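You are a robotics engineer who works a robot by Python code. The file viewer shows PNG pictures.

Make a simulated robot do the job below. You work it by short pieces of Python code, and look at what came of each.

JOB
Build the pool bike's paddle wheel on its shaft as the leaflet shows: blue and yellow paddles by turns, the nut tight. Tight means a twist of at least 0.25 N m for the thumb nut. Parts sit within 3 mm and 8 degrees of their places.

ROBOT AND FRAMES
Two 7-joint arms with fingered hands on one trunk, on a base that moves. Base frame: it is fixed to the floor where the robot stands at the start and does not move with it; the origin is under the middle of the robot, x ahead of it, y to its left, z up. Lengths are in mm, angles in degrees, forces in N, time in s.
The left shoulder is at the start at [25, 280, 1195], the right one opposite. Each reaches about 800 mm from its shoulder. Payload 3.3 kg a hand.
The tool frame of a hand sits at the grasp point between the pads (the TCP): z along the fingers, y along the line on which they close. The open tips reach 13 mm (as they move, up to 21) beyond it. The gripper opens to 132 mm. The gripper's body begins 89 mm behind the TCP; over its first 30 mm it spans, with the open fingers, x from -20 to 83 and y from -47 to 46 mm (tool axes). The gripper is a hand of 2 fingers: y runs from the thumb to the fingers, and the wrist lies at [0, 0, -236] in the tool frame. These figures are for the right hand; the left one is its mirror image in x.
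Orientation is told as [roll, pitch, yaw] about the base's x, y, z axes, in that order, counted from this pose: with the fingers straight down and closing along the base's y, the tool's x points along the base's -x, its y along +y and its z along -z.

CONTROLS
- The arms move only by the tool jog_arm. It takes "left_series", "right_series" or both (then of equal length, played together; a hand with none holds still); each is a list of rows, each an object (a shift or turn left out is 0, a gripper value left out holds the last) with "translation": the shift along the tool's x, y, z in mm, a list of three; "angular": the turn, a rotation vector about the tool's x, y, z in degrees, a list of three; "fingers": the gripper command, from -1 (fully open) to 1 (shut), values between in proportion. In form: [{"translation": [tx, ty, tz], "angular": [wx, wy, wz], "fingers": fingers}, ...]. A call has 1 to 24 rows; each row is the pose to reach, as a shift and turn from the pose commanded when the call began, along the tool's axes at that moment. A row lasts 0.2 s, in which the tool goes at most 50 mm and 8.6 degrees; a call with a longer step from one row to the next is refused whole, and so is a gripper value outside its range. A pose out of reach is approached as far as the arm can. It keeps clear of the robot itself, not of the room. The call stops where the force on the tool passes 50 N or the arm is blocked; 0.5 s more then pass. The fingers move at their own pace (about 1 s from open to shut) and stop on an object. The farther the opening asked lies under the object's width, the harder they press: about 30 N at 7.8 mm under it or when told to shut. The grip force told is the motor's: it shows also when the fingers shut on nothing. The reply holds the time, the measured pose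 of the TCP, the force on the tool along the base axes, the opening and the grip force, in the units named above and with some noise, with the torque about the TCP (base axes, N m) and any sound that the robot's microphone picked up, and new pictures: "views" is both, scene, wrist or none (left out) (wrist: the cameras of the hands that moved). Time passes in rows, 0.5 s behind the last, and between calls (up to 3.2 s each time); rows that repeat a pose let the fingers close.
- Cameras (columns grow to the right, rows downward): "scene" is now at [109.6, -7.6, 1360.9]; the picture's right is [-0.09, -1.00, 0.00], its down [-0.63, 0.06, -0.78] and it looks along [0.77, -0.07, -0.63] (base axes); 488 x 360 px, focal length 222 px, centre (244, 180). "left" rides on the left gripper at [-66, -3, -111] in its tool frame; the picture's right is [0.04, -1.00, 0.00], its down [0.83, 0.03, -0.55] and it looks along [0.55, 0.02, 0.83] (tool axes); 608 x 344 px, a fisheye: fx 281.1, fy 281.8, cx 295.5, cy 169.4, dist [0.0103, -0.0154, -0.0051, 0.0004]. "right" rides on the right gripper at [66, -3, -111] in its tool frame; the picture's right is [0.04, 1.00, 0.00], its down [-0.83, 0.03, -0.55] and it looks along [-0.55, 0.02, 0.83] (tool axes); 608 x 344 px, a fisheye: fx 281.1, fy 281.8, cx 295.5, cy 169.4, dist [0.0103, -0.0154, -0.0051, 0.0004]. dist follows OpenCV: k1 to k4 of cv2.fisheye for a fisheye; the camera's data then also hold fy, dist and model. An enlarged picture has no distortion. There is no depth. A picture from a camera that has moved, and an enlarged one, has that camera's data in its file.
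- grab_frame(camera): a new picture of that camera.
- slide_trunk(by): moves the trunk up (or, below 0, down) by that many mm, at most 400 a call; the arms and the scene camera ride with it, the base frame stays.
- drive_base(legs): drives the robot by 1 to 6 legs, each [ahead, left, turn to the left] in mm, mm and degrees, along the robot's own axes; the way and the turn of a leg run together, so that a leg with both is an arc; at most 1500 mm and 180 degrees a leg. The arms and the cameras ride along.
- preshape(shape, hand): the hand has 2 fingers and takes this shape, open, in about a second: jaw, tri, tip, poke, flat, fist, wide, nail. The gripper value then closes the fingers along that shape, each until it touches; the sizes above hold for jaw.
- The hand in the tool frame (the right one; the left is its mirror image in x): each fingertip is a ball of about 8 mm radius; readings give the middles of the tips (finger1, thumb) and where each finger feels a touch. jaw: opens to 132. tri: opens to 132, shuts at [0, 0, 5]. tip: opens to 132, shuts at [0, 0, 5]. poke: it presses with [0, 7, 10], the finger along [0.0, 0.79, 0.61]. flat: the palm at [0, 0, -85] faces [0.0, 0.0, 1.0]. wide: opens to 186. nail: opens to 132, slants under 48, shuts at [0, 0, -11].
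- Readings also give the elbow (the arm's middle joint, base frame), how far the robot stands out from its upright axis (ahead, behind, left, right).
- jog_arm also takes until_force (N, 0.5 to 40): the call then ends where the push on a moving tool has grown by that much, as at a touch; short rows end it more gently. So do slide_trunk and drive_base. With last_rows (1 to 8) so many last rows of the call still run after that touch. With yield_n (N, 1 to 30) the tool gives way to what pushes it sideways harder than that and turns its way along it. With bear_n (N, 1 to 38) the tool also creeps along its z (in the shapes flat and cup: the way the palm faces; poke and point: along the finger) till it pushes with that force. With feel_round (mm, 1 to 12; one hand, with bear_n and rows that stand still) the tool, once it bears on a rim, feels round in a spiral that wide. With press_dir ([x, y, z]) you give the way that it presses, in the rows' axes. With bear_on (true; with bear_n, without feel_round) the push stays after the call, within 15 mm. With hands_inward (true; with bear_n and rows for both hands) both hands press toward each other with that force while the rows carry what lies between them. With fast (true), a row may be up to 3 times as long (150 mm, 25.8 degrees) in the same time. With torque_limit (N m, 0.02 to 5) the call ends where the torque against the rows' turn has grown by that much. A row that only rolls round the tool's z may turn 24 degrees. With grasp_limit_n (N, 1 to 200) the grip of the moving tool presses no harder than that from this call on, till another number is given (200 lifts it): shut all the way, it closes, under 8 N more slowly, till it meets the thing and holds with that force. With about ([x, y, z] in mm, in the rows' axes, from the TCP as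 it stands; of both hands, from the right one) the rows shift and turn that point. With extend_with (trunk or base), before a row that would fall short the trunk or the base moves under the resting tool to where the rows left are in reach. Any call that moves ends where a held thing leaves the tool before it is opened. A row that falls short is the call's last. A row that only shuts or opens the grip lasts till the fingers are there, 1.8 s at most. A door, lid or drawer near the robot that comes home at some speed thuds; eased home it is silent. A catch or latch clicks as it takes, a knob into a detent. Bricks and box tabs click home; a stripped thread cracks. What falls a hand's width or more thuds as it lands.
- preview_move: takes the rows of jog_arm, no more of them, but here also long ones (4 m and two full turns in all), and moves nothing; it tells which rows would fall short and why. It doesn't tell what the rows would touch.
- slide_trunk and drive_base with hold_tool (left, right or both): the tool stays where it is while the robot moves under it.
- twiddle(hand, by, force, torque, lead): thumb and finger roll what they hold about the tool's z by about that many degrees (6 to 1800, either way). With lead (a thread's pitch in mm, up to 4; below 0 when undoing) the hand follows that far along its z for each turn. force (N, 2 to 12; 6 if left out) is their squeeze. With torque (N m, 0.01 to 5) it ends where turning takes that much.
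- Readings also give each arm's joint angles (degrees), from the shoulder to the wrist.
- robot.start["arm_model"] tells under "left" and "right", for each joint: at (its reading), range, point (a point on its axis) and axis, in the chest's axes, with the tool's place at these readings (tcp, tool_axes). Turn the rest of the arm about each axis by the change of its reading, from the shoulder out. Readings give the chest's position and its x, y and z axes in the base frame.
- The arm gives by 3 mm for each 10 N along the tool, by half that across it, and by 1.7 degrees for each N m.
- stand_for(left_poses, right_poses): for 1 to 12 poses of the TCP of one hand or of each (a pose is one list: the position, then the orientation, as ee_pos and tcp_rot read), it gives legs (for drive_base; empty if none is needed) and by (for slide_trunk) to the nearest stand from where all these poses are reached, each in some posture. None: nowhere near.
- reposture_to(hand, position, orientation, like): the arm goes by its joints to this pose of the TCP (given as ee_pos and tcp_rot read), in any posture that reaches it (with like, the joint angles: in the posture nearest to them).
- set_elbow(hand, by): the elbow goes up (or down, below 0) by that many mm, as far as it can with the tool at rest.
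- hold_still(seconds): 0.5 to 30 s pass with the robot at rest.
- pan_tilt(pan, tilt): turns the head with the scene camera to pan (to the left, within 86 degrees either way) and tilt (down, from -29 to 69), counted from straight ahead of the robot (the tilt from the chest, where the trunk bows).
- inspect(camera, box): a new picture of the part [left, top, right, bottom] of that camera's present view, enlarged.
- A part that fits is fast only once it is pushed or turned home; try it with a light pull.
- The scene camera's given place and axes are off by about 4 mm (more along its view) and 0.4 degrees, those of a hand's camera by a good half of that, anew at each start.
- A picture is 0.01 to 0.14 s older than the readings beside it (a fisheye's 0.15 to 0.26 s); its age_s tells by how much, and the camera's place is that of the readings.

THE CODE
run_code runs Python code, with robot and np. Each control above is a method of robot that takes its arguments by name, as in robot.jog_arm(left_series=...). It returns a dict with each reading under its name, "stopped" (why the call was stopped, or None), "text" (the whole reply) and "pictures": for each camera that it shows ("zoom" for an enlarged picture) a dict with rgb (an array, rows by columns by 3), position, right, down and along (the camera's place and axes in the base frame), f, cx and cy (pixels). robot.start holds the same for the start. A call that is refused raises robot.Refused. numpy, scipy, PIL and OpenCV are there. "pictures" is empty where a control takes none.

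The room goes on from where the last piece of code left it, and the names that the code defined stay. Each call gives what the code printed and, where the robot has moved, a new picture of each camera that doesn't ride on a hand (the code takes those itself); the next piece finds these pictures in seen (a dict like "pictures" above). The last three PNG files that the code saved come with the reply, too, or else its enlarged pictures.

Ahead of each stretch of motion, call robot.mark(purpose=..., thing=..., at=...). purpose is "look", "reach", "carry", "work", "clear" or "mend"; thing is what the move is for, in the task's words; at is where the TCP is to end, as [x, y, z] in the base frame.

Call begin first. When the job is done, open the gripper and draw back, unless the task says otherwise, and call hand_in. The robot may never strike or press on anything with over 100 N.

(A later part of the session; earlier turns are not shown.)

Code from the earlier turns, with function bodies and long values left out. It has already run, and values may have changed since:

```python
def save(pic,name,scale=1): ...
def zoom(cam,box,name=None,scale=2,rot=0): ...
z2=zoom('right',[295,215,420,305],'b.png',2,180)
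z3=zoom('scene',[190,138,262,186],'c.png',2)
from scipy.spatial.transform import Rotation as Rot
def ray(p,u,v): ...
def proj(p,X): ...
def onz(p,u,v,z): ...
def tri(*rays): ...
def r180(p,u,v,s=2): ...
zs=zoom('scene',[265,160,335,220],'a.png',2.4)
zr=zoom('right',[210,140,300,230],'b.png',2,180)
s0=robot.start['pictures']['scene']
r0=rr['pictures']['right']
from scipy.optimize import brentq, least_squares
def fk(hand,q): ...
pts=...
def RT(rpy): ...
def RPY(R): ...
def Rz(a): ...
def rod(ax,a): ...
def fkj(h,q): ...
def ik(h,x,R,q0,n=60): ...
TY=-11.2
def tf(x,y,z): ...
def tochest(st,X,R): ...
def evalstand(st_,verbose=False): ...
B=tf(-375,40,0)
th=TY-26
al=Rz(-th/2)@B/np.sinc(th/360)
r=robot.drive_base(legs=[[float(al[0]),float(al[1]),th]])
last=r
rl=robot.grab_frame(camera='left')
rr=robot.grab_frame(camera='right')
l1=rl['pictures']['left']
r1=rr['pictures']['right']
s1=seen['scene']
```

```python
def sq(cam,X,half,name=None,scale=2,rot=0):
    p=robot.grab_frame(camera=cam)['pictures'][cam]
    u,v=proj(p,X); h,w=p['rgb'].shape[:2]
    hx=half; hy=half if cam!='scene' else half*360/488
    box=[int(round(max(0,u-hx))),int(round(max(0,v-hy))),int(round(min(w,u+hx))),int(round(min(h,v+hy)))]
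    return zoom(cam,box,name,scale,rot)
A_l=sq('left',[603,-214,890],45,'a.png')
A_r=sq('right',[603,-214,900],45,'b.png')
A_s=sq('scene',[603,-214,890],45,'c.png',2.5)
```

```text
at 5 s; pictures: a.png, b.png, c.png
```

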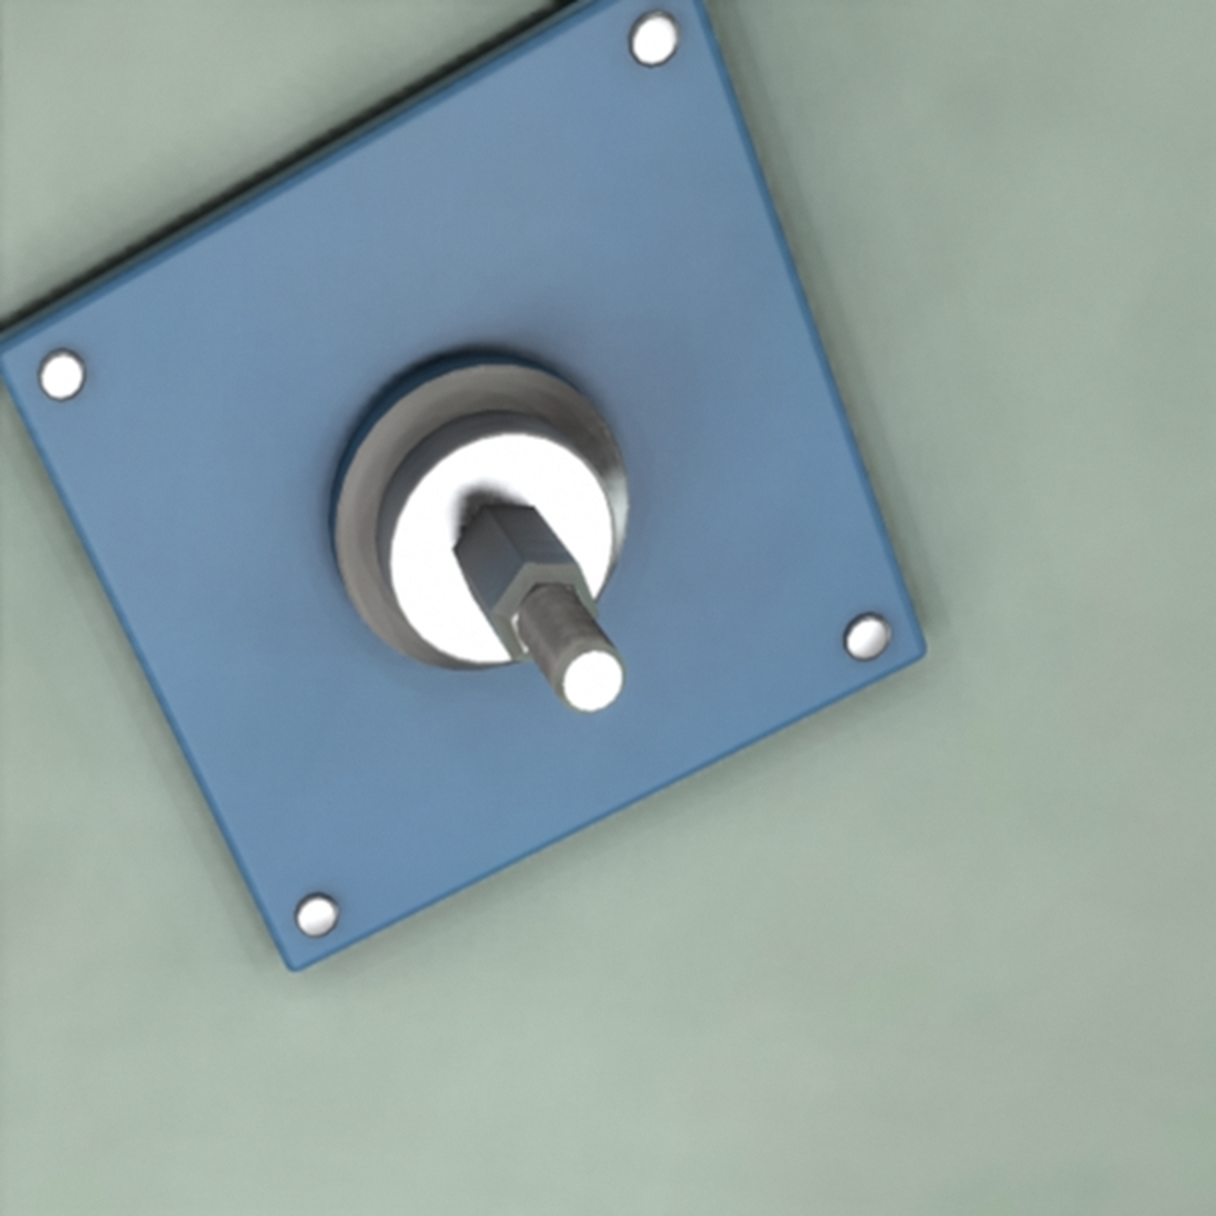

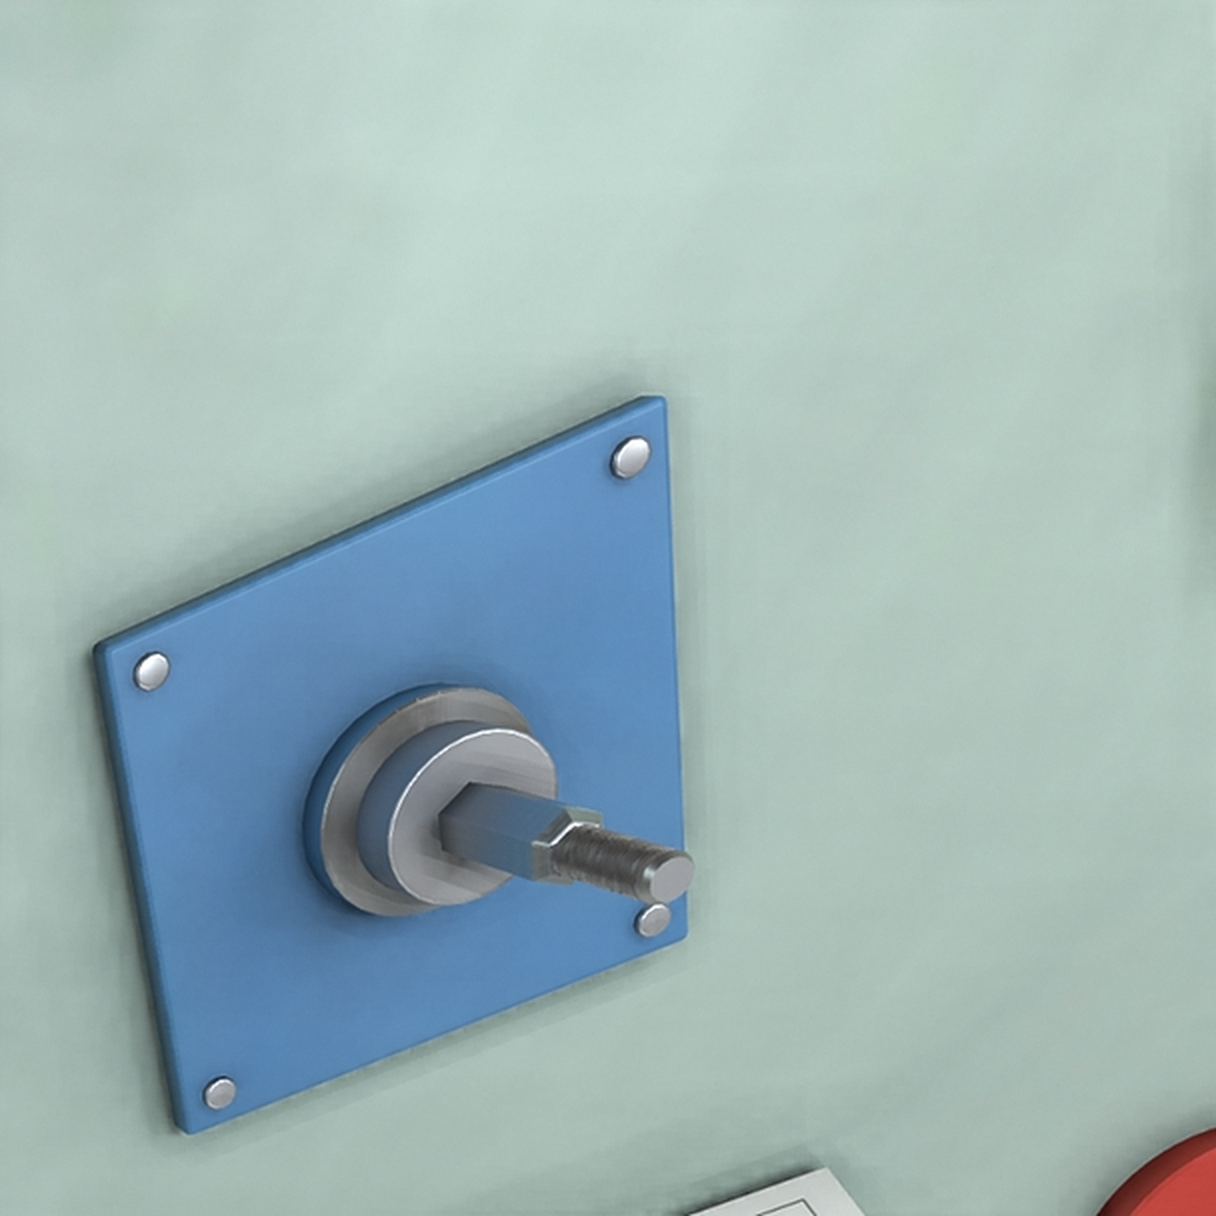

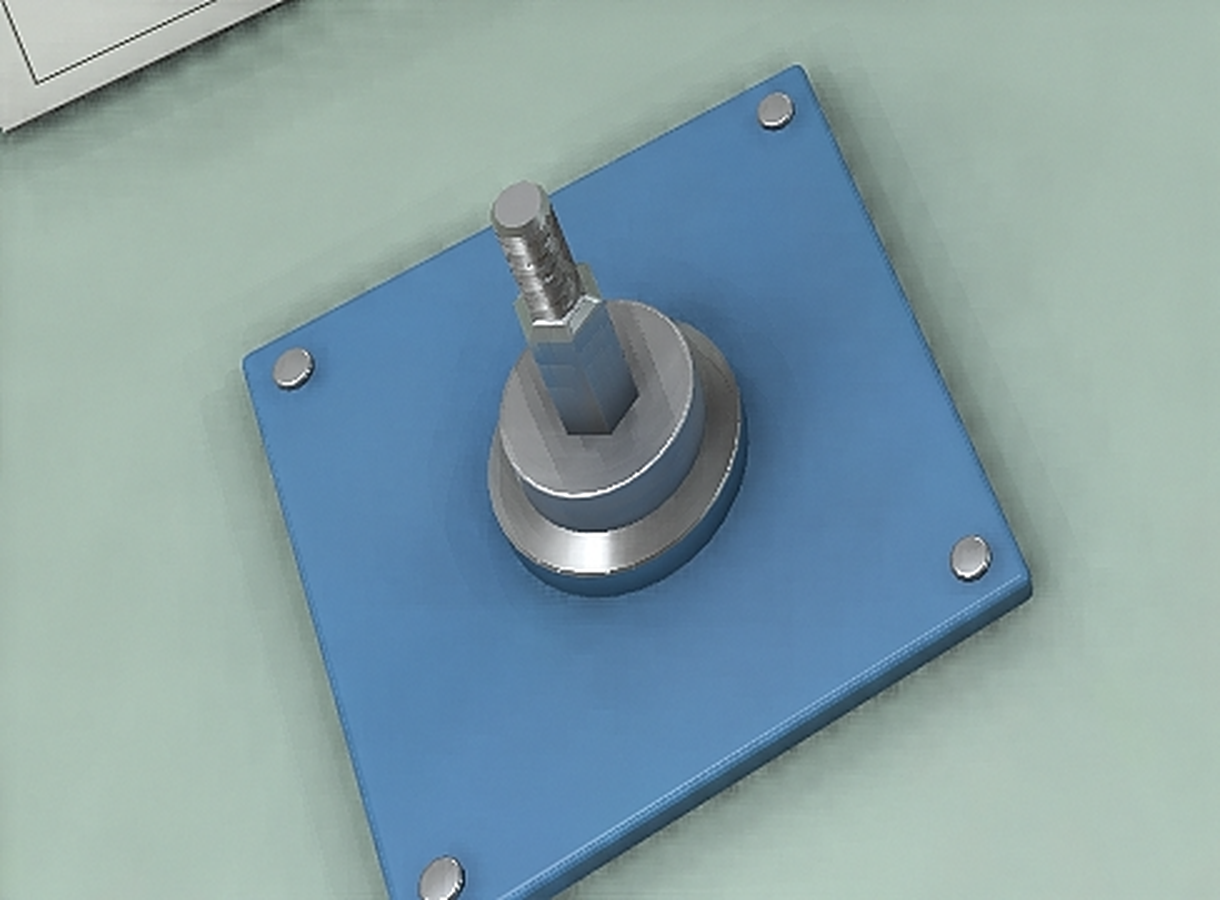

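```python
OBS=[]  # (name, camera, pic, u, v)
def ob(cam,p,d,s=2,rot=0):
    for n,(u,v) in d.items():
        uv=r180(p,u,v,s) if rot else (u/s,v/s)
        OBS.append((n,cam,p,uv[0],uv[1]))
ob('left',A_l,{'tip':(592,681),'FL':(62,377),'FR':(655,41),'NL':(317,915),'NR':(868,637),'hexF':(484,504),'hexFR':(533,507),'hexFL':(454,550)})
ob('right',A_r,{'tip':(672,876),'FL':(655,919),'FR':(221,1093),'NL':(633,457),'NR':(153,671),'hexN':(471,783),'hexNR':(439,816),'hexFR':(442,850)})
ob('scene',A_s,{'tip':(518,205),'FL':(292,366),'FR':(774,109),'NL':(440,878),'NR':(970,556),'hexNL':(568,433),'hexN':(612,433),'hexNR':(638,395)},2.5)
ob('right',zr,{k:v[0] for k,v in pts.items() if k in('tip','FL','FR','NL','NR')},2,180); ob('right',zr,{'hexN':(636,541),'hexNL':(588,508),'hexNR':(690,529)},2,180)
ob('scene',zs,{k:v[1] for k,v in pts.items() if k in('tip','FL','FR','NL','NR')},2.4); ob('scene',zs,{'hexN':(550,478)},2.4)
ob('right',z2,{'hub':(364,689),'nut':(673,477),'cap':(1008,654)},2,180)
ob('scene',z3,{'hub':(201,412),'nut':(400,231),'cap':(746,353)},2)
for n in ['tip','FL','FR','NL','NR']:
    X,e=tri(*[ray(p,u,v) for m,c,p,u,v in OBS if m==n and (p is A_l or p is A_r or p is A_s)]); print(n,X,np.round(e,1))
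H_l=sq('left',[772,74,880],45,'a.png')
N_l=zoom('left',[135,0,240,75],'b.png')
K_l=zoom('left',[160,85,295,195],'c.png')
```

```text
Traceback (most recent call last):
  File "code17", line 10, in <module>
    ob('right',zr,{k:v[0] for k,v in pts.items() if k in('tip','FL','FR','NL','NR')},2,180); ob('right',zr,{'hexN':(636,541),'hexNL':(588,508),'hexNR':(690,529)},2,180)
                                     ^^^^^^^^^
AttributeError: 'numpy.ndarray' object has no attribute 'items'. Did you mean: 'item'?
at 5 s; pictures: none, as the robot has not moved
```

```python
pp={'tip':((727,96),(597,182)),'FL':((330,297),(292,388)),'FR':((1009,417),(727,417)),'NL':((187,845),(303,696)),'NR':((939,996),(788,732))}
ob('right',zr,{k:v[0] for k,v in pp.items()},2,180); ob('right',zr,{'hexN':(636,541),'hexNL':(588,508),'hexNR':(690,529)},2,180)
ob('scene',zs,{k:v[1] for k,v in pp.items()},2.4); ob('scene',zs,{'hexN':(550,478)},2.4)
ob('right',z2,{'hub':(364,689),'nut':(673,477),'cap':(1008,654)},2,180)
ob('scene',z3,{'hub':(201,412),'nut':(400,231),'cap':(746,353)},2)
for n in ['tip','FL','FR','NL','NR']:
    X,e=tri(*[ray(p,u,v) for m,c,p,u,v in OBS if m==n and (p is A_l or p is A_r or p is A_s)]); print(n,X,np.round(e,1))
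H_l=sq('left',[772,74,880],45,'a.png')
N_l=zoom('left',[135,0,240,75],'b.png')
K_l=zoom('left',[160,85,295,195],'c.png')
```

```text
tip [ 621.93 -217.54  959.97] [0.4 4.9 4.6]
FL [ 682.04 -176.73  855.02] [0.4 5.1 4.8]
FR [ 662.12 -277.47  855.66] [0.2 5.2 5.1]
NL [ 581.64 -156.99  855.01] [0.6 5.8 5.3]
NR [ 561.65 -257.81  855.27] [0.3 6.  5.7]
at 5 s; pictures: a.png, b.png, c.png
```

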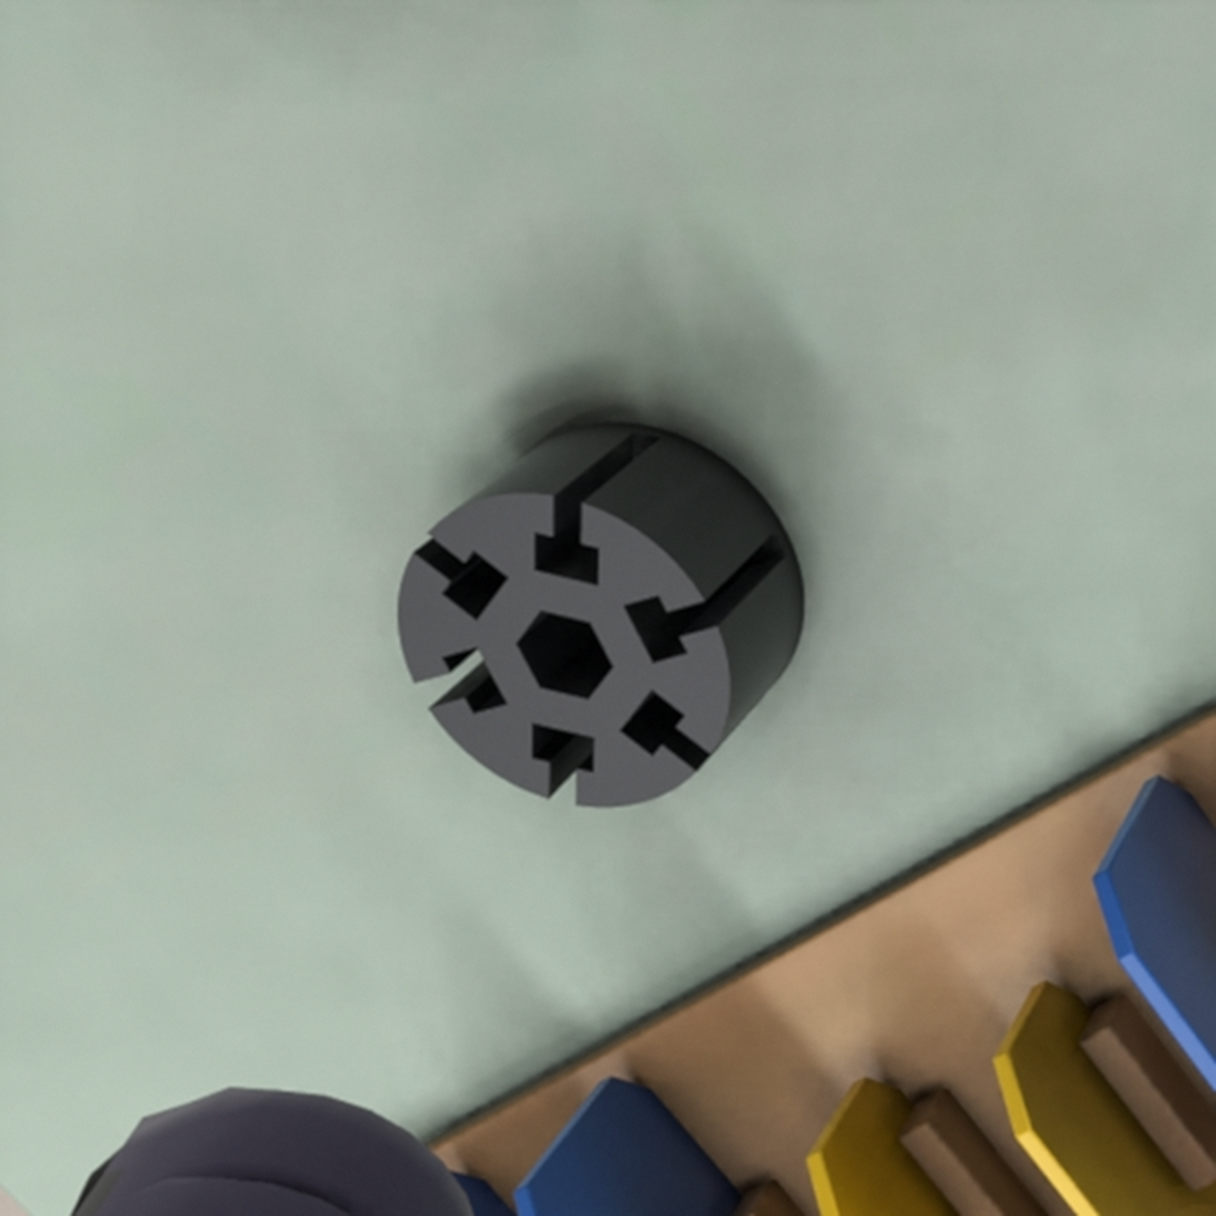

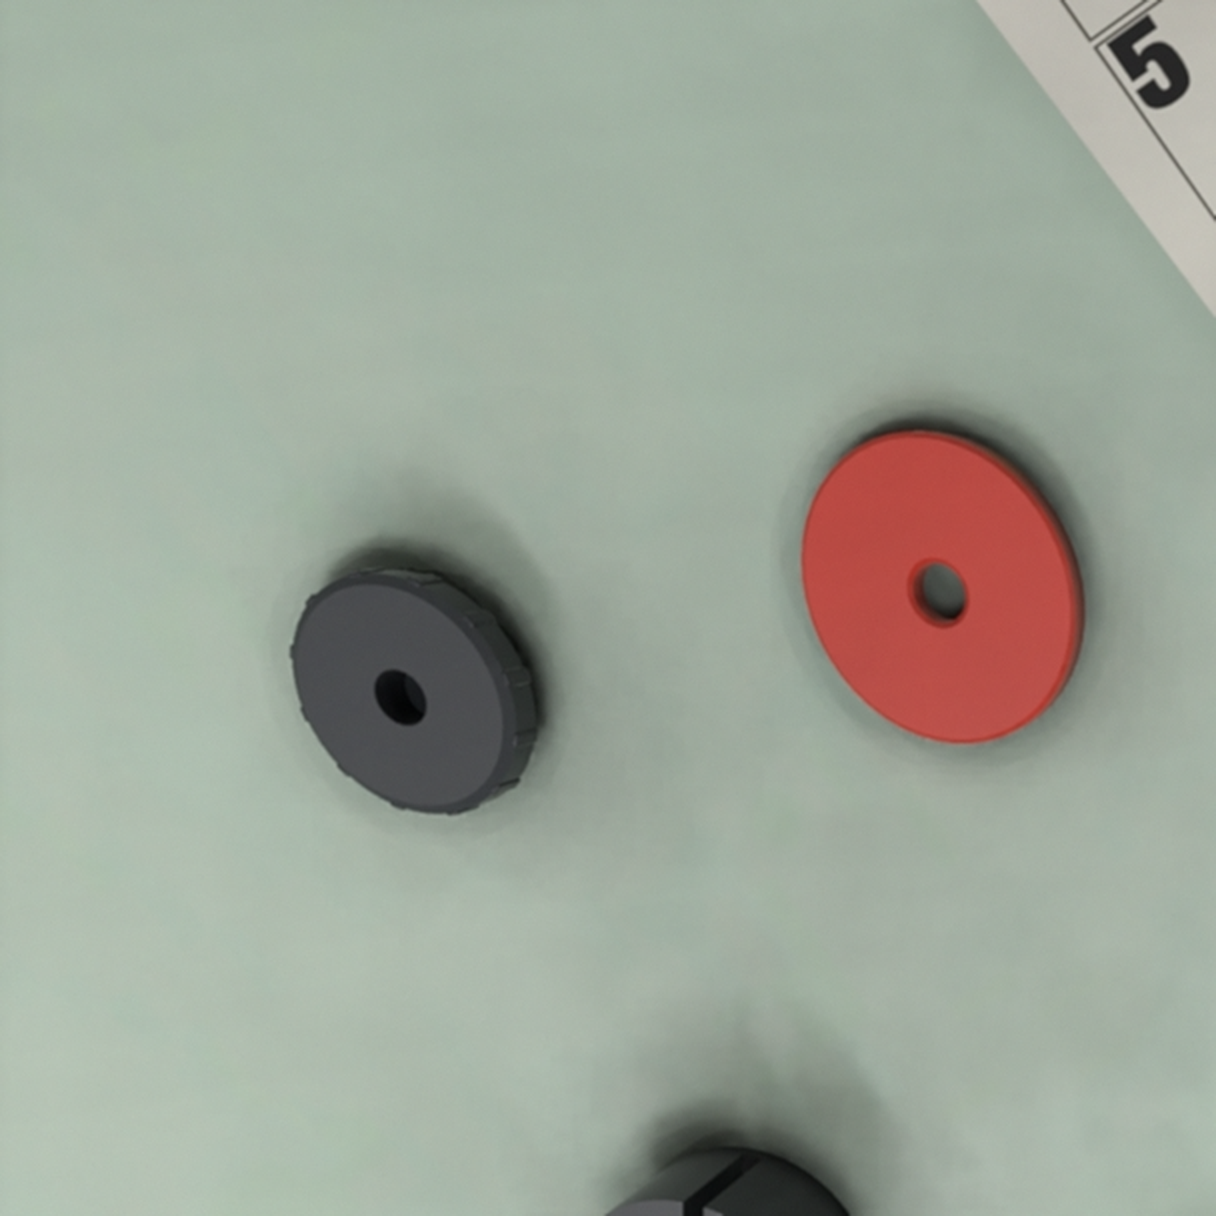

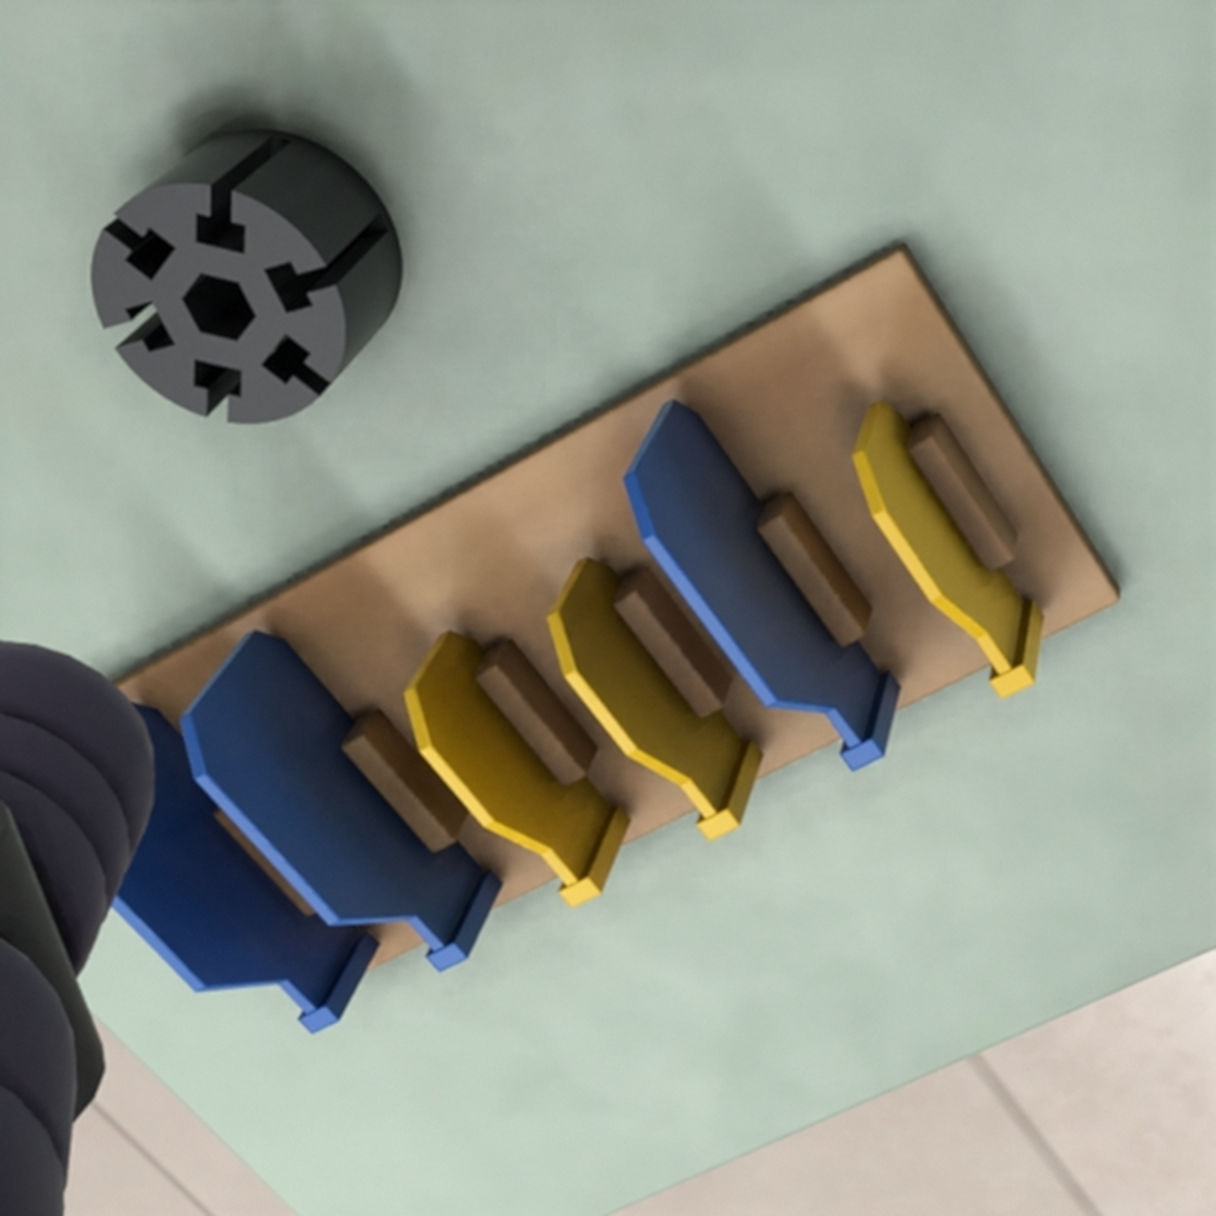

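```python
ob('left',H_l,{'hub':(565,655)})
ob('left',N_l,{'nut':(400,697),'cap':(938,593)})
# paddle root tops
ob('left',K_l,{'r1':(318,1019),'r2':(446,956),'r3':(580,892),'r4':(718,825),'r5':(862,755),'r6':(1013,682)})
def camR(p): return np.array([p['right'],p['down'],p['along']],float).T
def ortho(R):
    U,S,V=np.linalg.svd(R); return U@V
CAL={c:np.zeros(6) for c in('left','right','scene')}
def corr(p,cam,extra=None):
    d=CAL[cam] if extra is None else extra
    R=ortho(camR(p)); q=dict(p)
    q['position']=np.array(p['position'],float)+R@d[:3]
    R2=R@Rot.from_rotvec(np.radians(d[3:])).as_matrix()
    q['right'],q['down'],q['along']=R2.T
    return q
def vkey(cam,p): return (cam,)+tuple(np.round(np.array(p['position'])/4).astype(int))
PT={}
def bundle(verbose=True,cons=None,vs=(0.4,0.06)):
    names=sorted({o[0] for o in OBS if sum(1 for k in OBS if k[0]==o[0])>=2})
    O=[o for o in OBS if o[0] in names]
    views=[];vi=[]
    for o in O:
        for j,(c,pos,al_) in enumerate(views):
            if c==o[1] and np.linalg.norm(pos-o[2]['position'])<1.5 and np.linalg.norm(al_-o[2]['along'])<0.01: vi.append(j);break
        else: views.append((o[1],np.array(o[2]['position']),np.array(o[2]['along']))); vi.append(len(views)-1)
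    X0=[tri(*[ray(corr(o[2],o[1]),o[3],o[4]) for o in O if o[0]==n])[0] for n in names]
    cams=['left','right','scene']
    sig={'left':np.r_[[1.5]*3,[.2]*3],'right':np.r_[[1.5]*3,[.2]*3],'scene':np.r_[3,3,5,[.35]*3]}
    Rs=[ortho(camR(o[2])) for o in O]
    xy=[]
    for o in O:
        oo,d=ray(o[2],o[3],o[4]); c=camR(o[2]).T@d; xy.append(c/np.linalg.norm(c))
    ni=[names.index(o[0]) for o in O]; ci=[cams.index(o[1]) for o in O]
    Rs=np.array(Rs); xy=np.array(xy); Ps=np.array([o[2]['position'] for o in O],float); fs=np.array([o[2]['f'] for o in O])
    def f(x):
        C=x[:18].reshape(3,6); V=x[18:18+6*len(views)].reshape(-1,6); X=x[18+6*len(views):].reshape(-1,3)
        d=C[ci]+V[vi]
        c=np.einsum('nji,nj->ni',Rs,X[ni]-Ps)-d[:,:3]
        c=Rot.from_rotvec(np.radians(d[:,3:])).inv().apply(c)
        c/=np.linalg.norm(c,axis=1)[:,None]
        e=((c-xy)*fs[:,None]/0.8).ravel()
        pr=np.concatenate([C[i]/sig[cams[i]] for i in range(3)]+[(V/np.r_[[vs[0]]*3,[vs[1]]*3]).ravel()])
        ex=cons(dict(zip(names,X))) if cons else []
        return np.r_[e,pr,ex]
    x0=np.r_[np.concatenate([CAL[c] for c in cams]),np.zeros(6*len(views)),np.ravel(X0)]
    s=least_squares(f,x0,loss='soft_l1',f_scale=2)
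    cov=np.linalg.inv(s.jac.T@s.jac); sd=np.sqrt(np.diag(cov))
    for i,c in enumerate(cams): CAL[c]=s.x[6*i:6*i+6]
    X=s.x[18+6*len(views):].reshape(-1,3); SD=sd[18+6*len(views):].reshape(-1,3)
    for n,x_ in zip(names,X): PT[n]=x_
    global VIEWS
    VIEWS=[(v,s.x[18+6*j:24+6*j]) for j,v in enumerate(views)]
    if verbose:
        for i,c in enumerate(cams): print(c,CAL[c],sd[6*i:6*i+6])
        for n,x_,s_ in zip(names,X,SD): print(n,x_,s_)
        e=np.linalg.norm(s.fun[:3*len(O)].reshape(-1,3),axis=1)*0.8
        print('rms px',np.sqrt((e**2).mean()),[(O[i][0],O[i][1],round(e[i],1)) for i in np.argsort(-e)[:5]])
        for v,d in VIEWS: print('  view',v[0],v[1],d)
def cons(P):
    z=np.array([P[k][2] for k in('FL','FR','NL','NR')]); c=np.mean([P[k] for k in('FL','FR','NL','NR')],0)
    return np.r_[(z-z.mean())/0.05,(c-P['tip'])[:2]/0.1]
bundle(cons=cons)
```

```text
left [-1.07 -0.71  0.74  0.08 -0.01  0.06] [1.41 1.33 1.32 0.12 0.12 0.13]
right [-1.36 -1.35 -2.61  0.01 -0.03  0.04] [1.15 1.21 1.35 0.1  0.11 0.1 ]
scene [-4.06 -1.97  7.66  0.08 -0.2   0.11] [1.86 1.75 1.43 0.13 0.15 0.11]
FL [ 683.86 -176.71  858.63] [1.58 1.35 1.95]
FR [ 664.21 -276.73  858.63] [1.52 1.27 1.95]
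NL [ 584.09 -157.22  858.63] [1.4  1.27 1.95]
NR [ 564.26 -257.21  858.63] [1.34 1.17 1.95]
cap [853.32 -72.74 856.1 ] [2.09 1.71 2.21]
hexFR [ 626.64 -224.49  887.11] [1.46 1.26 2.01]
hexN [ 615.99 -215.77  887.85] [1.51 1.25 1.97]
hexNL [ 621.26 -209.54  887.94] [1.98 1.28 2.62]
hexNR [ 619.15 -223.18  886.82] [1.54 1.25 2.03]
hub [787.    80.14 891.7 ] [1.95 1.91 2.02]
nut [912.34  28.22 868.  ] [2.34 1.98 2.26]
tip [ 624.1  -216.98  962.44] [1.43 1.24 1.71]
rms px 0.3050267974279551 [('hexN', 'right', np.float64(0.7)), ('hexNR', 'scene', np.float64(0.6)), ('hexNR', 'right', np.float64(0.6)), ('tip', 'right', np.float64(0.4)), ('tip', 'scene', np.float64(0.4))]
  view left [ 777.9 -217.8 1407.7] [-0.07 -0.05  0.05  0.01 -0.    0.01]
  view right [ 406.5 -411.8 1399.4] [-0.03 -0.05 -0.03  0.01 -0.   -0.01]
  view scene [ 321.  -170.2 1490.5] [-0.09 -0.03  0.03  0.01 -0.02  0.01]
  view right [ 316.1 -149.2 1270.3] [-0.06 -0.04 -0.11 -0.01 -0.    0.01]
  view scene [ 109.6   -7.6 1360.9] [ 0.03 -0.01  0.01 -0.01  0.01 -0.01]
at 5 s; pictures: none, as the robot has not moved
```

```python
def pol(X,C): d=X[:2]-C[:2]; return round(float(np.hypot(*d)),2),round(float(np.degrees(np.arctan2(d[1],d[0]))),1)
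p=corr(H_l,'left'); zt=PT['hub'][2]
hexp=[onz(p,u/2,v/2,zt) for u,v in [(546,611),(594,622),(613,666),(584,698),(536,687),(517,643)]]
C=np.mean(hexp,0); print(C,[pol(x,C) for x in hexp])
sl=[[(535,533),(599,548),(598,585),(535,570)],[(625,607),(657,597),(686,652),(654,662)],[(652,691),(684,716),(654,754),(622,729)],[(532,724),(594,738),(594,772),(532,757)],[(474,553),(507,577),(477,618),(443,594)]]
for s in sl:
    X=np.array([onz(p,u/2,v/2,zt) for u,v in s]); print(pol(X.mean(0),C),[round(float(np.linalg.norm(X[i]-X[i-1])),2) for i in range(4)])
for a,b in [((554,496),(582,503)),((707,602),(718,627)),((549,797),(576,804)),((415,683),(429,708))]:
    A=onz(p,a[0]/2,a[1]/2,zt);Bq=onz(p,b[0]/2,b[1]/2,zt); print(pol(A,C),pol(Bq,C),np.linalg.norm(A-Bq))
print('shaft hex')
for n,c,pp_,u,v in OBS:
    if n.startswith('hex'): print(n,c,pol(onz(corr(pp_,c),u,v,887.6),PT['tip']))
p=corr(N_l,'left')
print('cap',[pol(onz(p,u/2,v/2,856),PT['cap']) for u,v in [(802,560),(962,743),(1078,620),(915,432),(908,587),(968,600)]])
print('nut',[pol(onz(p,u/2,v/2,866),PT['nut']) for u,v in [(292,660),(440,813),(345,772)]],pol(onz(p,375/2,692/2,868),PT['nut']))
K_r=zoom('right',[485,0,575,50],'a.png')
K_s=zoom('scene',[0,310,120,360],'b.png',2.5)
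W_r=sq('right',onz(corr(r1,'right'),313,208,854),40,'c.png')
```

```text
[786.9   80.16 891.7 ] [(8.14, -29.3), (8.96, -87.3), (8.39, -143.9), (8.2, 150.8), (9.02, 92.4), (8.37, 35.6)]
(17.95, -54.2) [6.78, 10.93, 6.84, 10.84]
(17.93, -114.5) [10.49, 6.37, 10.47, 6.44]
(18.11, -174.0) [10.11, 6.68, 10.16, 6.73]
(18.14, 125.7) [6.51, 10.98, 6.72, 11.06]
(17.99, 6.1) [10.45, 6.37, 10.37, 6.55]
(28.92, -49.5) (28.91, -58.9) 4.746285567817731
(29.26, -110.2) (29.05, -119.3) 4.65368978856711
(28.71, 121.0) (28.85, 130.7) 4.853571921792957
(28.89, 61.1) (28.91, 70.7) 4.861504356232811
shaft hex
hexF left (8.02, -12.6)
hexFR left (7.88, -71.1)
hexFL left (7.64, 48.9)
hexN right (7.51, 169.1)
hexNR right (7.93, -126.5)
hexFR right (8.32, -71.4)
hexNL scene (7.89, 113.2)
hexN scene (8.72, 172.6)
hexNR scene (8.44, -134.7)
hexN right (8.06, 170.3)
hexNL right (7.97, 108.9)
hexNR right (8.2, -133.2)
hexN scene (7.78, 172.3)
cap [(28.37, 38.3), (28.86, 140.8), (29.8, -139.3), (28.87, -40.7), (6.2, 40.8), (6.45, -141.6)]
nut [(22.79, 33.5), (23.07, 142.2), (23.08, 90.8)] (5.06, 41.3)
at 5 s; pictures: a.png, b.png, c.png
```

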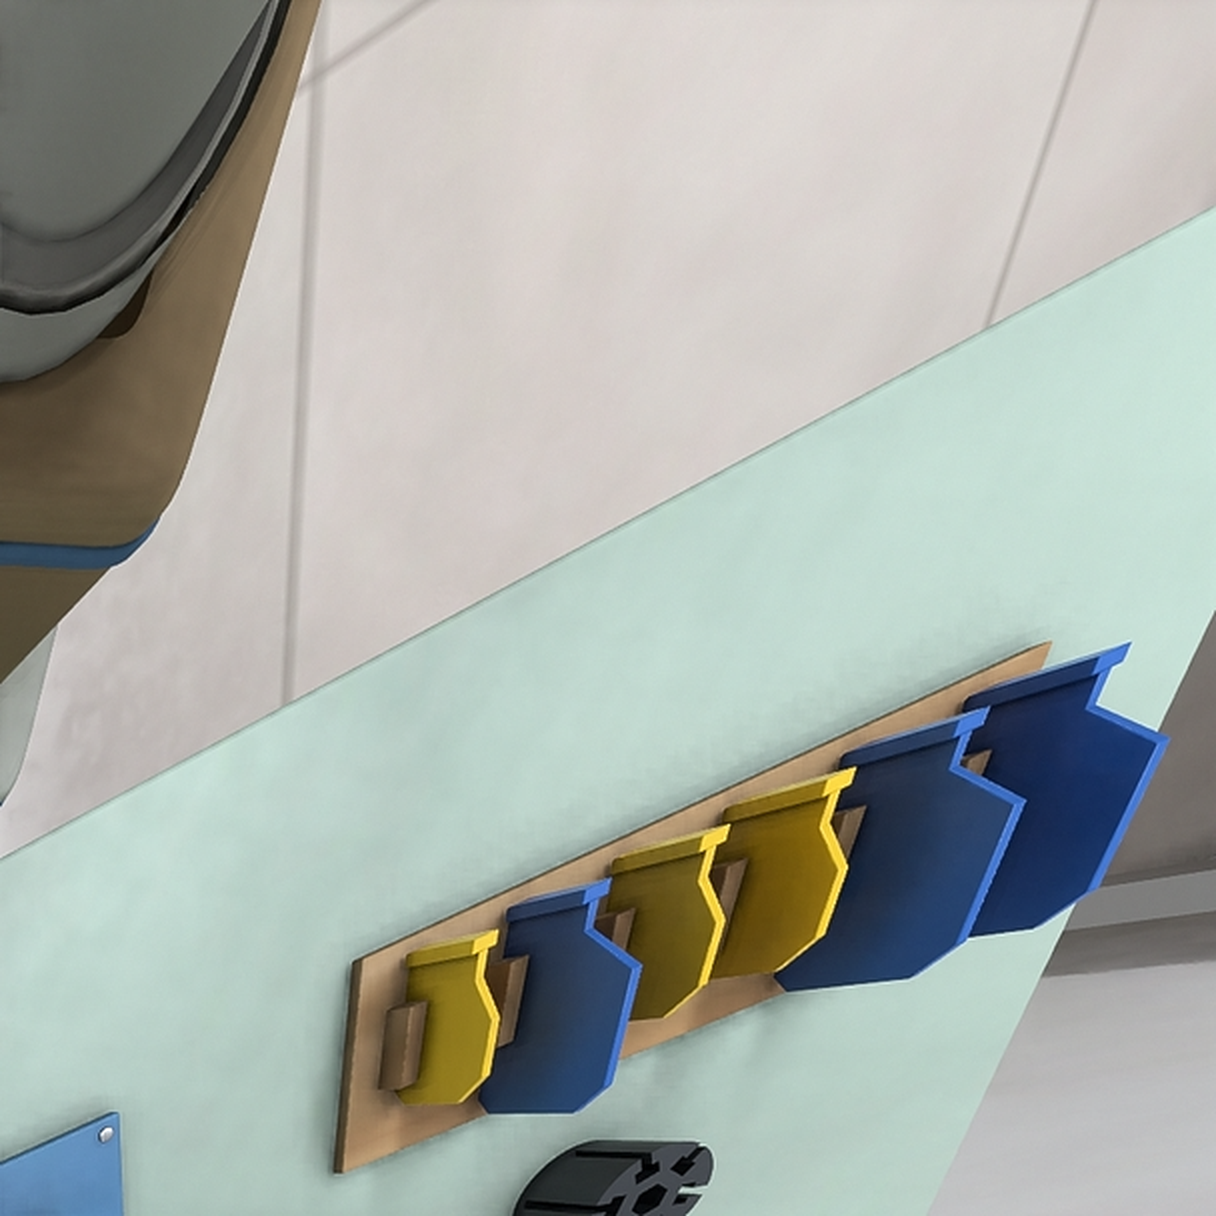

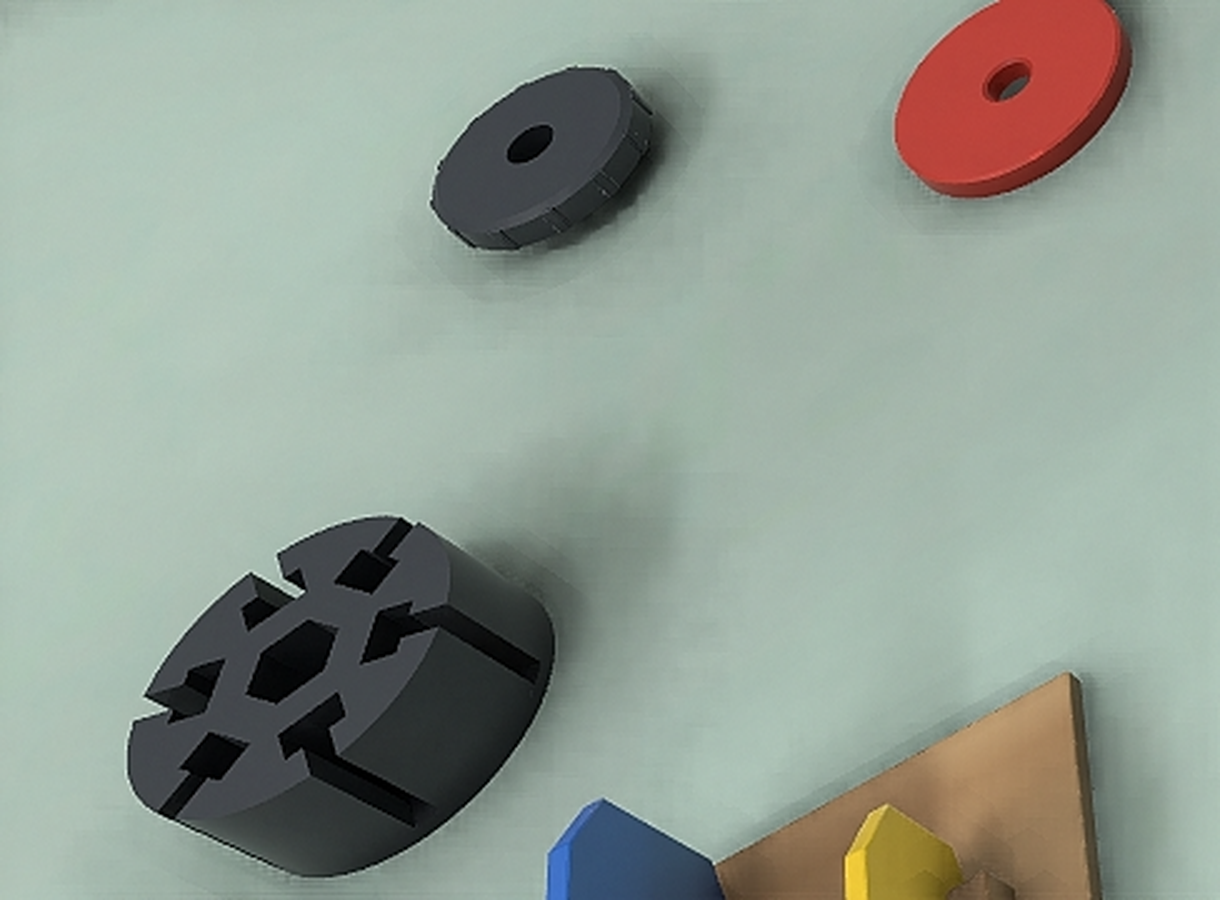

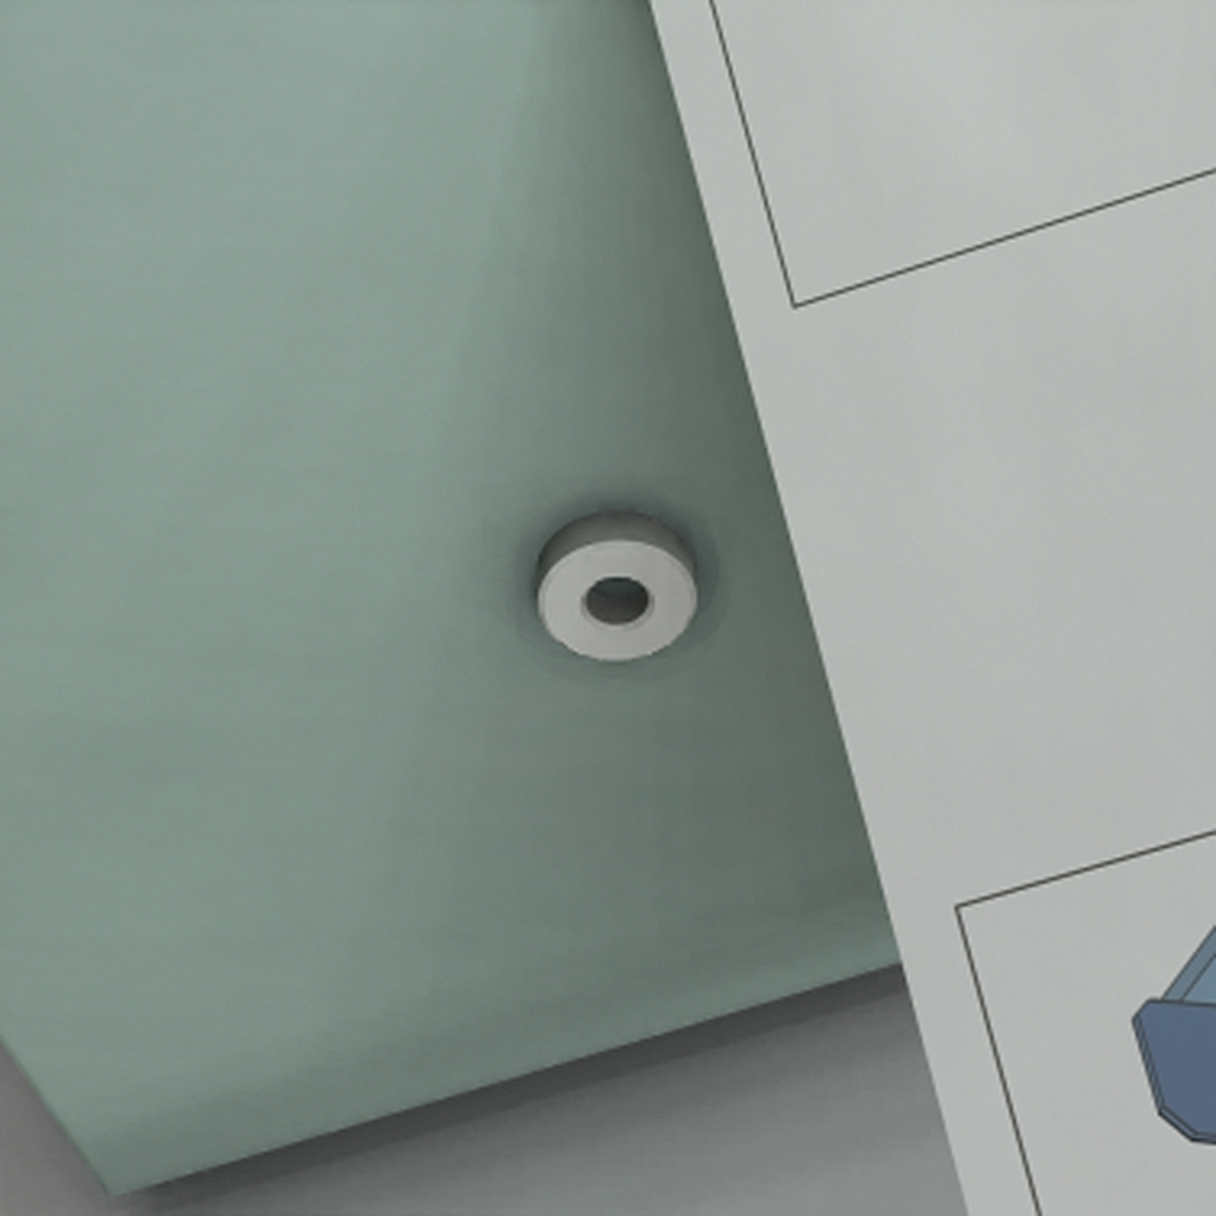

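```python
cs1=corr(s1,'scene'); cr1=corr(r1,'right'); cs0=corr(s0,'scene'); cr0=corr(r0,'right')
LF={}
LF['TL']=tri(ray(cs0,686/2.5,224/2.5),ray(cr1,1075/2,428/2),ray(cs1,97.5,182.5))
LF['TR']=tri(ray(cr1,691/2,574/2),ray(cs1,237,144))
LF['BR']=tri(ray(cr1,625/2,306/2),ray(cs1,258,225),ray(cs0,966/2.5,451/2.5))
LF['BL']=tri(ray(cr1,955/2,192/2),ray(corr(l1,'left'),543/2,51/2))
for k,v in LF.items(): print(k,v)
print('washer',onz(corr(W_r,'right'),617/2,600/2,857), onz(corr(W_r,'right'),538/2,600/2,857), onz(corr(W_r,'right'),697/2,600/2,857))
ob('right',K_r,{'r6':(485,942),'r5':(598,892),'r4':(716,838),'r3':(841,781),'r2':(975,722),'r1':(1116,658)})
ob('scene',K_s,{'hub':(293,661),'nut':(529,144),'cap':(1007,80)},2.5)
bundle(cons=cons)

def pose(h,r=None):
    r=r or last
    return np.array(r[h+'_ee_pos'],float),RT(r[h+'_tcp_rot'])
def fval(w): return float(np.clip(1-w/66.,-1,1))
def yawof(R): return RPY(R)[2]
def mkrows(h,path,start=None):
    """path: list of (pos,R,fingers or None) absolute -> rows"""
    p0,Rr=start or pose(h); rows=[]; prev=np.zeros(3)
    for p,R,f in path:
        rv=Rot.from_matrix(Rr.T@R).as_rotvec(degrees=True)
        n=np.linalg.norm(rv)
        if n>1e-6:
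            alt=rv*(n-360)/n
            if np.linalg.norm(alt-prev)<np.linalg.norm(rv-prev): rv=alt
        prev=rv
        row={'translation':[float(x) for x in Rr.T@(np.array(p)-p0)],'angular':[float(x) for x in rv]}
        if f is not None: row['fingers']=float(f)
        rows.append(row)
    return rows
def curve(wps,yaw0,yaw1,vmax=40,wmax=8.3,rad=40,yfrom=0.,yto=1.,n=None):
    """rounded polyline with eased timing; yaw turns between fractions yfrom..yto of the rows"""
    W=[np.array(w,float) for w in wps]; pts=[W[0]]
    for i in range(1,len(W)-1):
        a,b,c=W[i-1],W[i],W[i+1]; la,lc=np.linalg.norm(b-a),np.linalg.norm(c-b)
        rr_=rad[i-1] if isinstance(rad,(list,tuple)) else rad
        pa=b+(a-b)/la*min(rr_,la*(1 if i==1 else .5)); pc=b+(c-b)/lc*min(rr_,lc*(1 if i==len(W)-2 else .5))
        pts+=[(1-t)**2*pa+2*t*(1-t)*b+t*t*pc for t in np.linspace(0,1,12)]
    pts.append(W[-1]); pts=np.array(pts)
    s=np.r_[0,np.cumsum(np.linalg.norm(np.diff(pts,axis=0),axis=1))]; L=s[-1]
    n=n or int(max(2,np.ceil(L/vmax*1.3),np.ceil(abs(yaw1-yaw0)/wmax/(yto-yfrom))))
    out=[]
    for k in range(1,n+1):
        t=k/n; e=0.45*t+0.55*(3*t*t-2*t**3)
        out.append((np.array([np.interp(e*L,s,pts[:,j]) for j in range(3)]),yaw0+(yaw1-yaw0)*np.clip((t-yfrom)/(yto-yfrom),0,1)))
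    return out
def brief(r,h='left'):
    print('t',r['clock'],'stopped:',r['stopped'],'| pos',r[h+'_ee_pos'],'rot',r[h+'_tcp_rot'],'F',r[h+'_wrist_force'],'T',r[h+'_torque'],'w',r[h+'_grip_width'],'gf',r[h+'_grasp_force'],'tips',r[h+'_fingertips'],'q',r[h+'_joint angles'],'chest',r['chest position'])
    std=('clock','left_','right_','trunk travel','robot x','stands out','chest ','head pan')
    for ln in r['text'].split('\n'):
        k=ln.split(':')[0]
        if not ln.startswith(std) or (k.startswith(h) and k not in robot.start): print('   >>',ln)
def jog(h,path,**kw):
    global last
    r=getattr(robot,'jog_arm')(**{h+'_series':mkrows(h,path)},**kw); last=r; brief(r,h); return r
def topath(cv,f=None): return [(p,RT([0,0,y]),f) for p,y in cv]
p0,Rr=pose('left')
cv=curve([p0,[775,60,1130],[787,80,960]],-37,186,rad=120,n=30,yto=0.92)
path=topath(cv,fval(82))
for p,y in cv[::3]: print(p,y)
print(robot.preview_move(left_series=mkrows('left',path[:24]))['text'])
print(robot.preview_move(left_series=mkrows('left',path[1::2]+[([787,80,886],RT([0,0,186]),None)]))['text'])
```

```text
TL (array([ 925.56, -185.27, 1111.56]), [1.267727822128955, 1.8927645738068901, 3.0377368514459127])
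TR (array([ 832.66, -593.51, 1112.36]), [0.7004104702880227, 0.7004104702880185])
BR (array([ 682.45, -558.18,  860.53]), [1.1106530055460095, 2.115541831742254, 1.8797135330757087])
BL (array([ 774.65, -154.65,  854.33]), [0.8344644734414802, 0.8344644734414532])
washer [ 825.8  -647.18  857.  ] [ 817.94 -658.52  857.  ] [ 833.76 -635.69  857.  ]
left [-1.06 -0.73  0.64  0.07 -0.01  0.05] [1.41 1.33 1.27 0.12 0.12 0.12]
right [-1.26 -1.47 -2.7  -0.01 -0.04  0.04] [1.1  1.13 1.36 0.09 0.1  0.1 ]
scene [-4.82 -1.66  7.49  0.1  -0.14  0.11] [1.55 1.57 1.41 0.11 0.13 0.1 ]
FL [ 683.91 -176.7   858.62] [1.59 1.35 1.95]
FR [ 664.26 -276.74  858.63] [1.52 1.27 1.95]
NL [ 584.12 -157.2   858.62] [1.41 1.26 1.95]
NR [ 564.28 -257.2   858.62] [1.34 1.16 1.95]
cap [853.33 -72.71 856.25] [2.09 1.7  2.2 ]
hexFR [ 626.68 -224.49  887.1 ] [1.47 1.26 2.02]
hexN [ 616.05 -215.76  887.81] [1.52 1.24 1.98]
hexNL [ 621.34 -209.54  887.87] [1.98 1.27 2.61]
hexNR [ 619.19 -223.18  886.81] [1.54 1.24 2.03]
hub [786.99  80.2  891.78] [1.95 1.89 2.03]
nut [912.32  28.26 868.2 ] [2.34 1.97 2.26]
r1 [640.96 227.6  895.93] [1.96 3.52 3.6 ]
r2 [632.22 182.42 895.84] [1.9  3.11 3.44]
r3 [622.82 137.76 895.19] [1.85 2.74 3.3 ]
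r4 [613.99  92.63 895.4 ] [1.8  2.4  3.16]
r5 [605.21  47.33 895.73] [1.74 2.11 3.02]
r6 [595.94   2.3  895.08] [1.7  1.87 2.91]
tip [ 624.13 -216.97  962.43] [1.44 1.23 1.71]
rms px 0.27856847855733025 [('hexN', 'right', np.float64(0.7)), ('hexNR', 'scene', np.float64(0.6)), ('hexNR', 'right', np.float64(0.6)), ('tip', 'scene', np.float64(0.5)), ('tip', 'left', np.float64(0.5))]
  view left [ 777.9 -217.8 1407.7] [-0.07 -0.05  0.04  0.01 -0.    0.  ]
  view right [ 406.5 -411.8 1399.4] [-0.02 -0.05 -0.02  0.01 -0.   -0.01]
  view scene [ 321.  -170.2 1490.5] [-0.09 -0.01  0.05  0.01 -0.    0.02]
  view right [ 316.1 -149.2 1270.3] [-0.07 -0.04 -0.12 -0.01  0.    0.01]
  view scene [ 109.6   -7.6 1360.9] [ 0.03 -0.02 -0.02 -0.01 -0.   -0.02]
[ 728.73 -170.2  1294.35] -28.92028985507246
[ 733.83 -144.8  1276.21] -4.681159420289852
[ 740.7  -110.61 1251.8 ] 19.557971014492757
[ 748.86  -70.03 1222.83] 43.797101449275345
[ 757.8   -25.72 1190.63] 68.03623188405797
[ 766.53   15.18 1151.37] 92.27536231884059
[ 774.01   46.16 1104.9 ] 116.51449275362319
[ 779.61   65.07 1056.34] 140.75362318840578
[ 783.34   73.87 1011.85] 164.9927536231884
[785.83  78.05 976.58] 186.0
every row is in reach
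left fingertips at the last pose, as now bent (base frame): [[752.0, 6.0, 1021.0], [810.0, 143.0, 1021.0]]
every row is in reach
left fingertips at the last pose, as now bent (base frame): [[794.0, 9.0, 881.0], [778.0, 157.0, 881.0]]
at 5 s; pictures: scene
```

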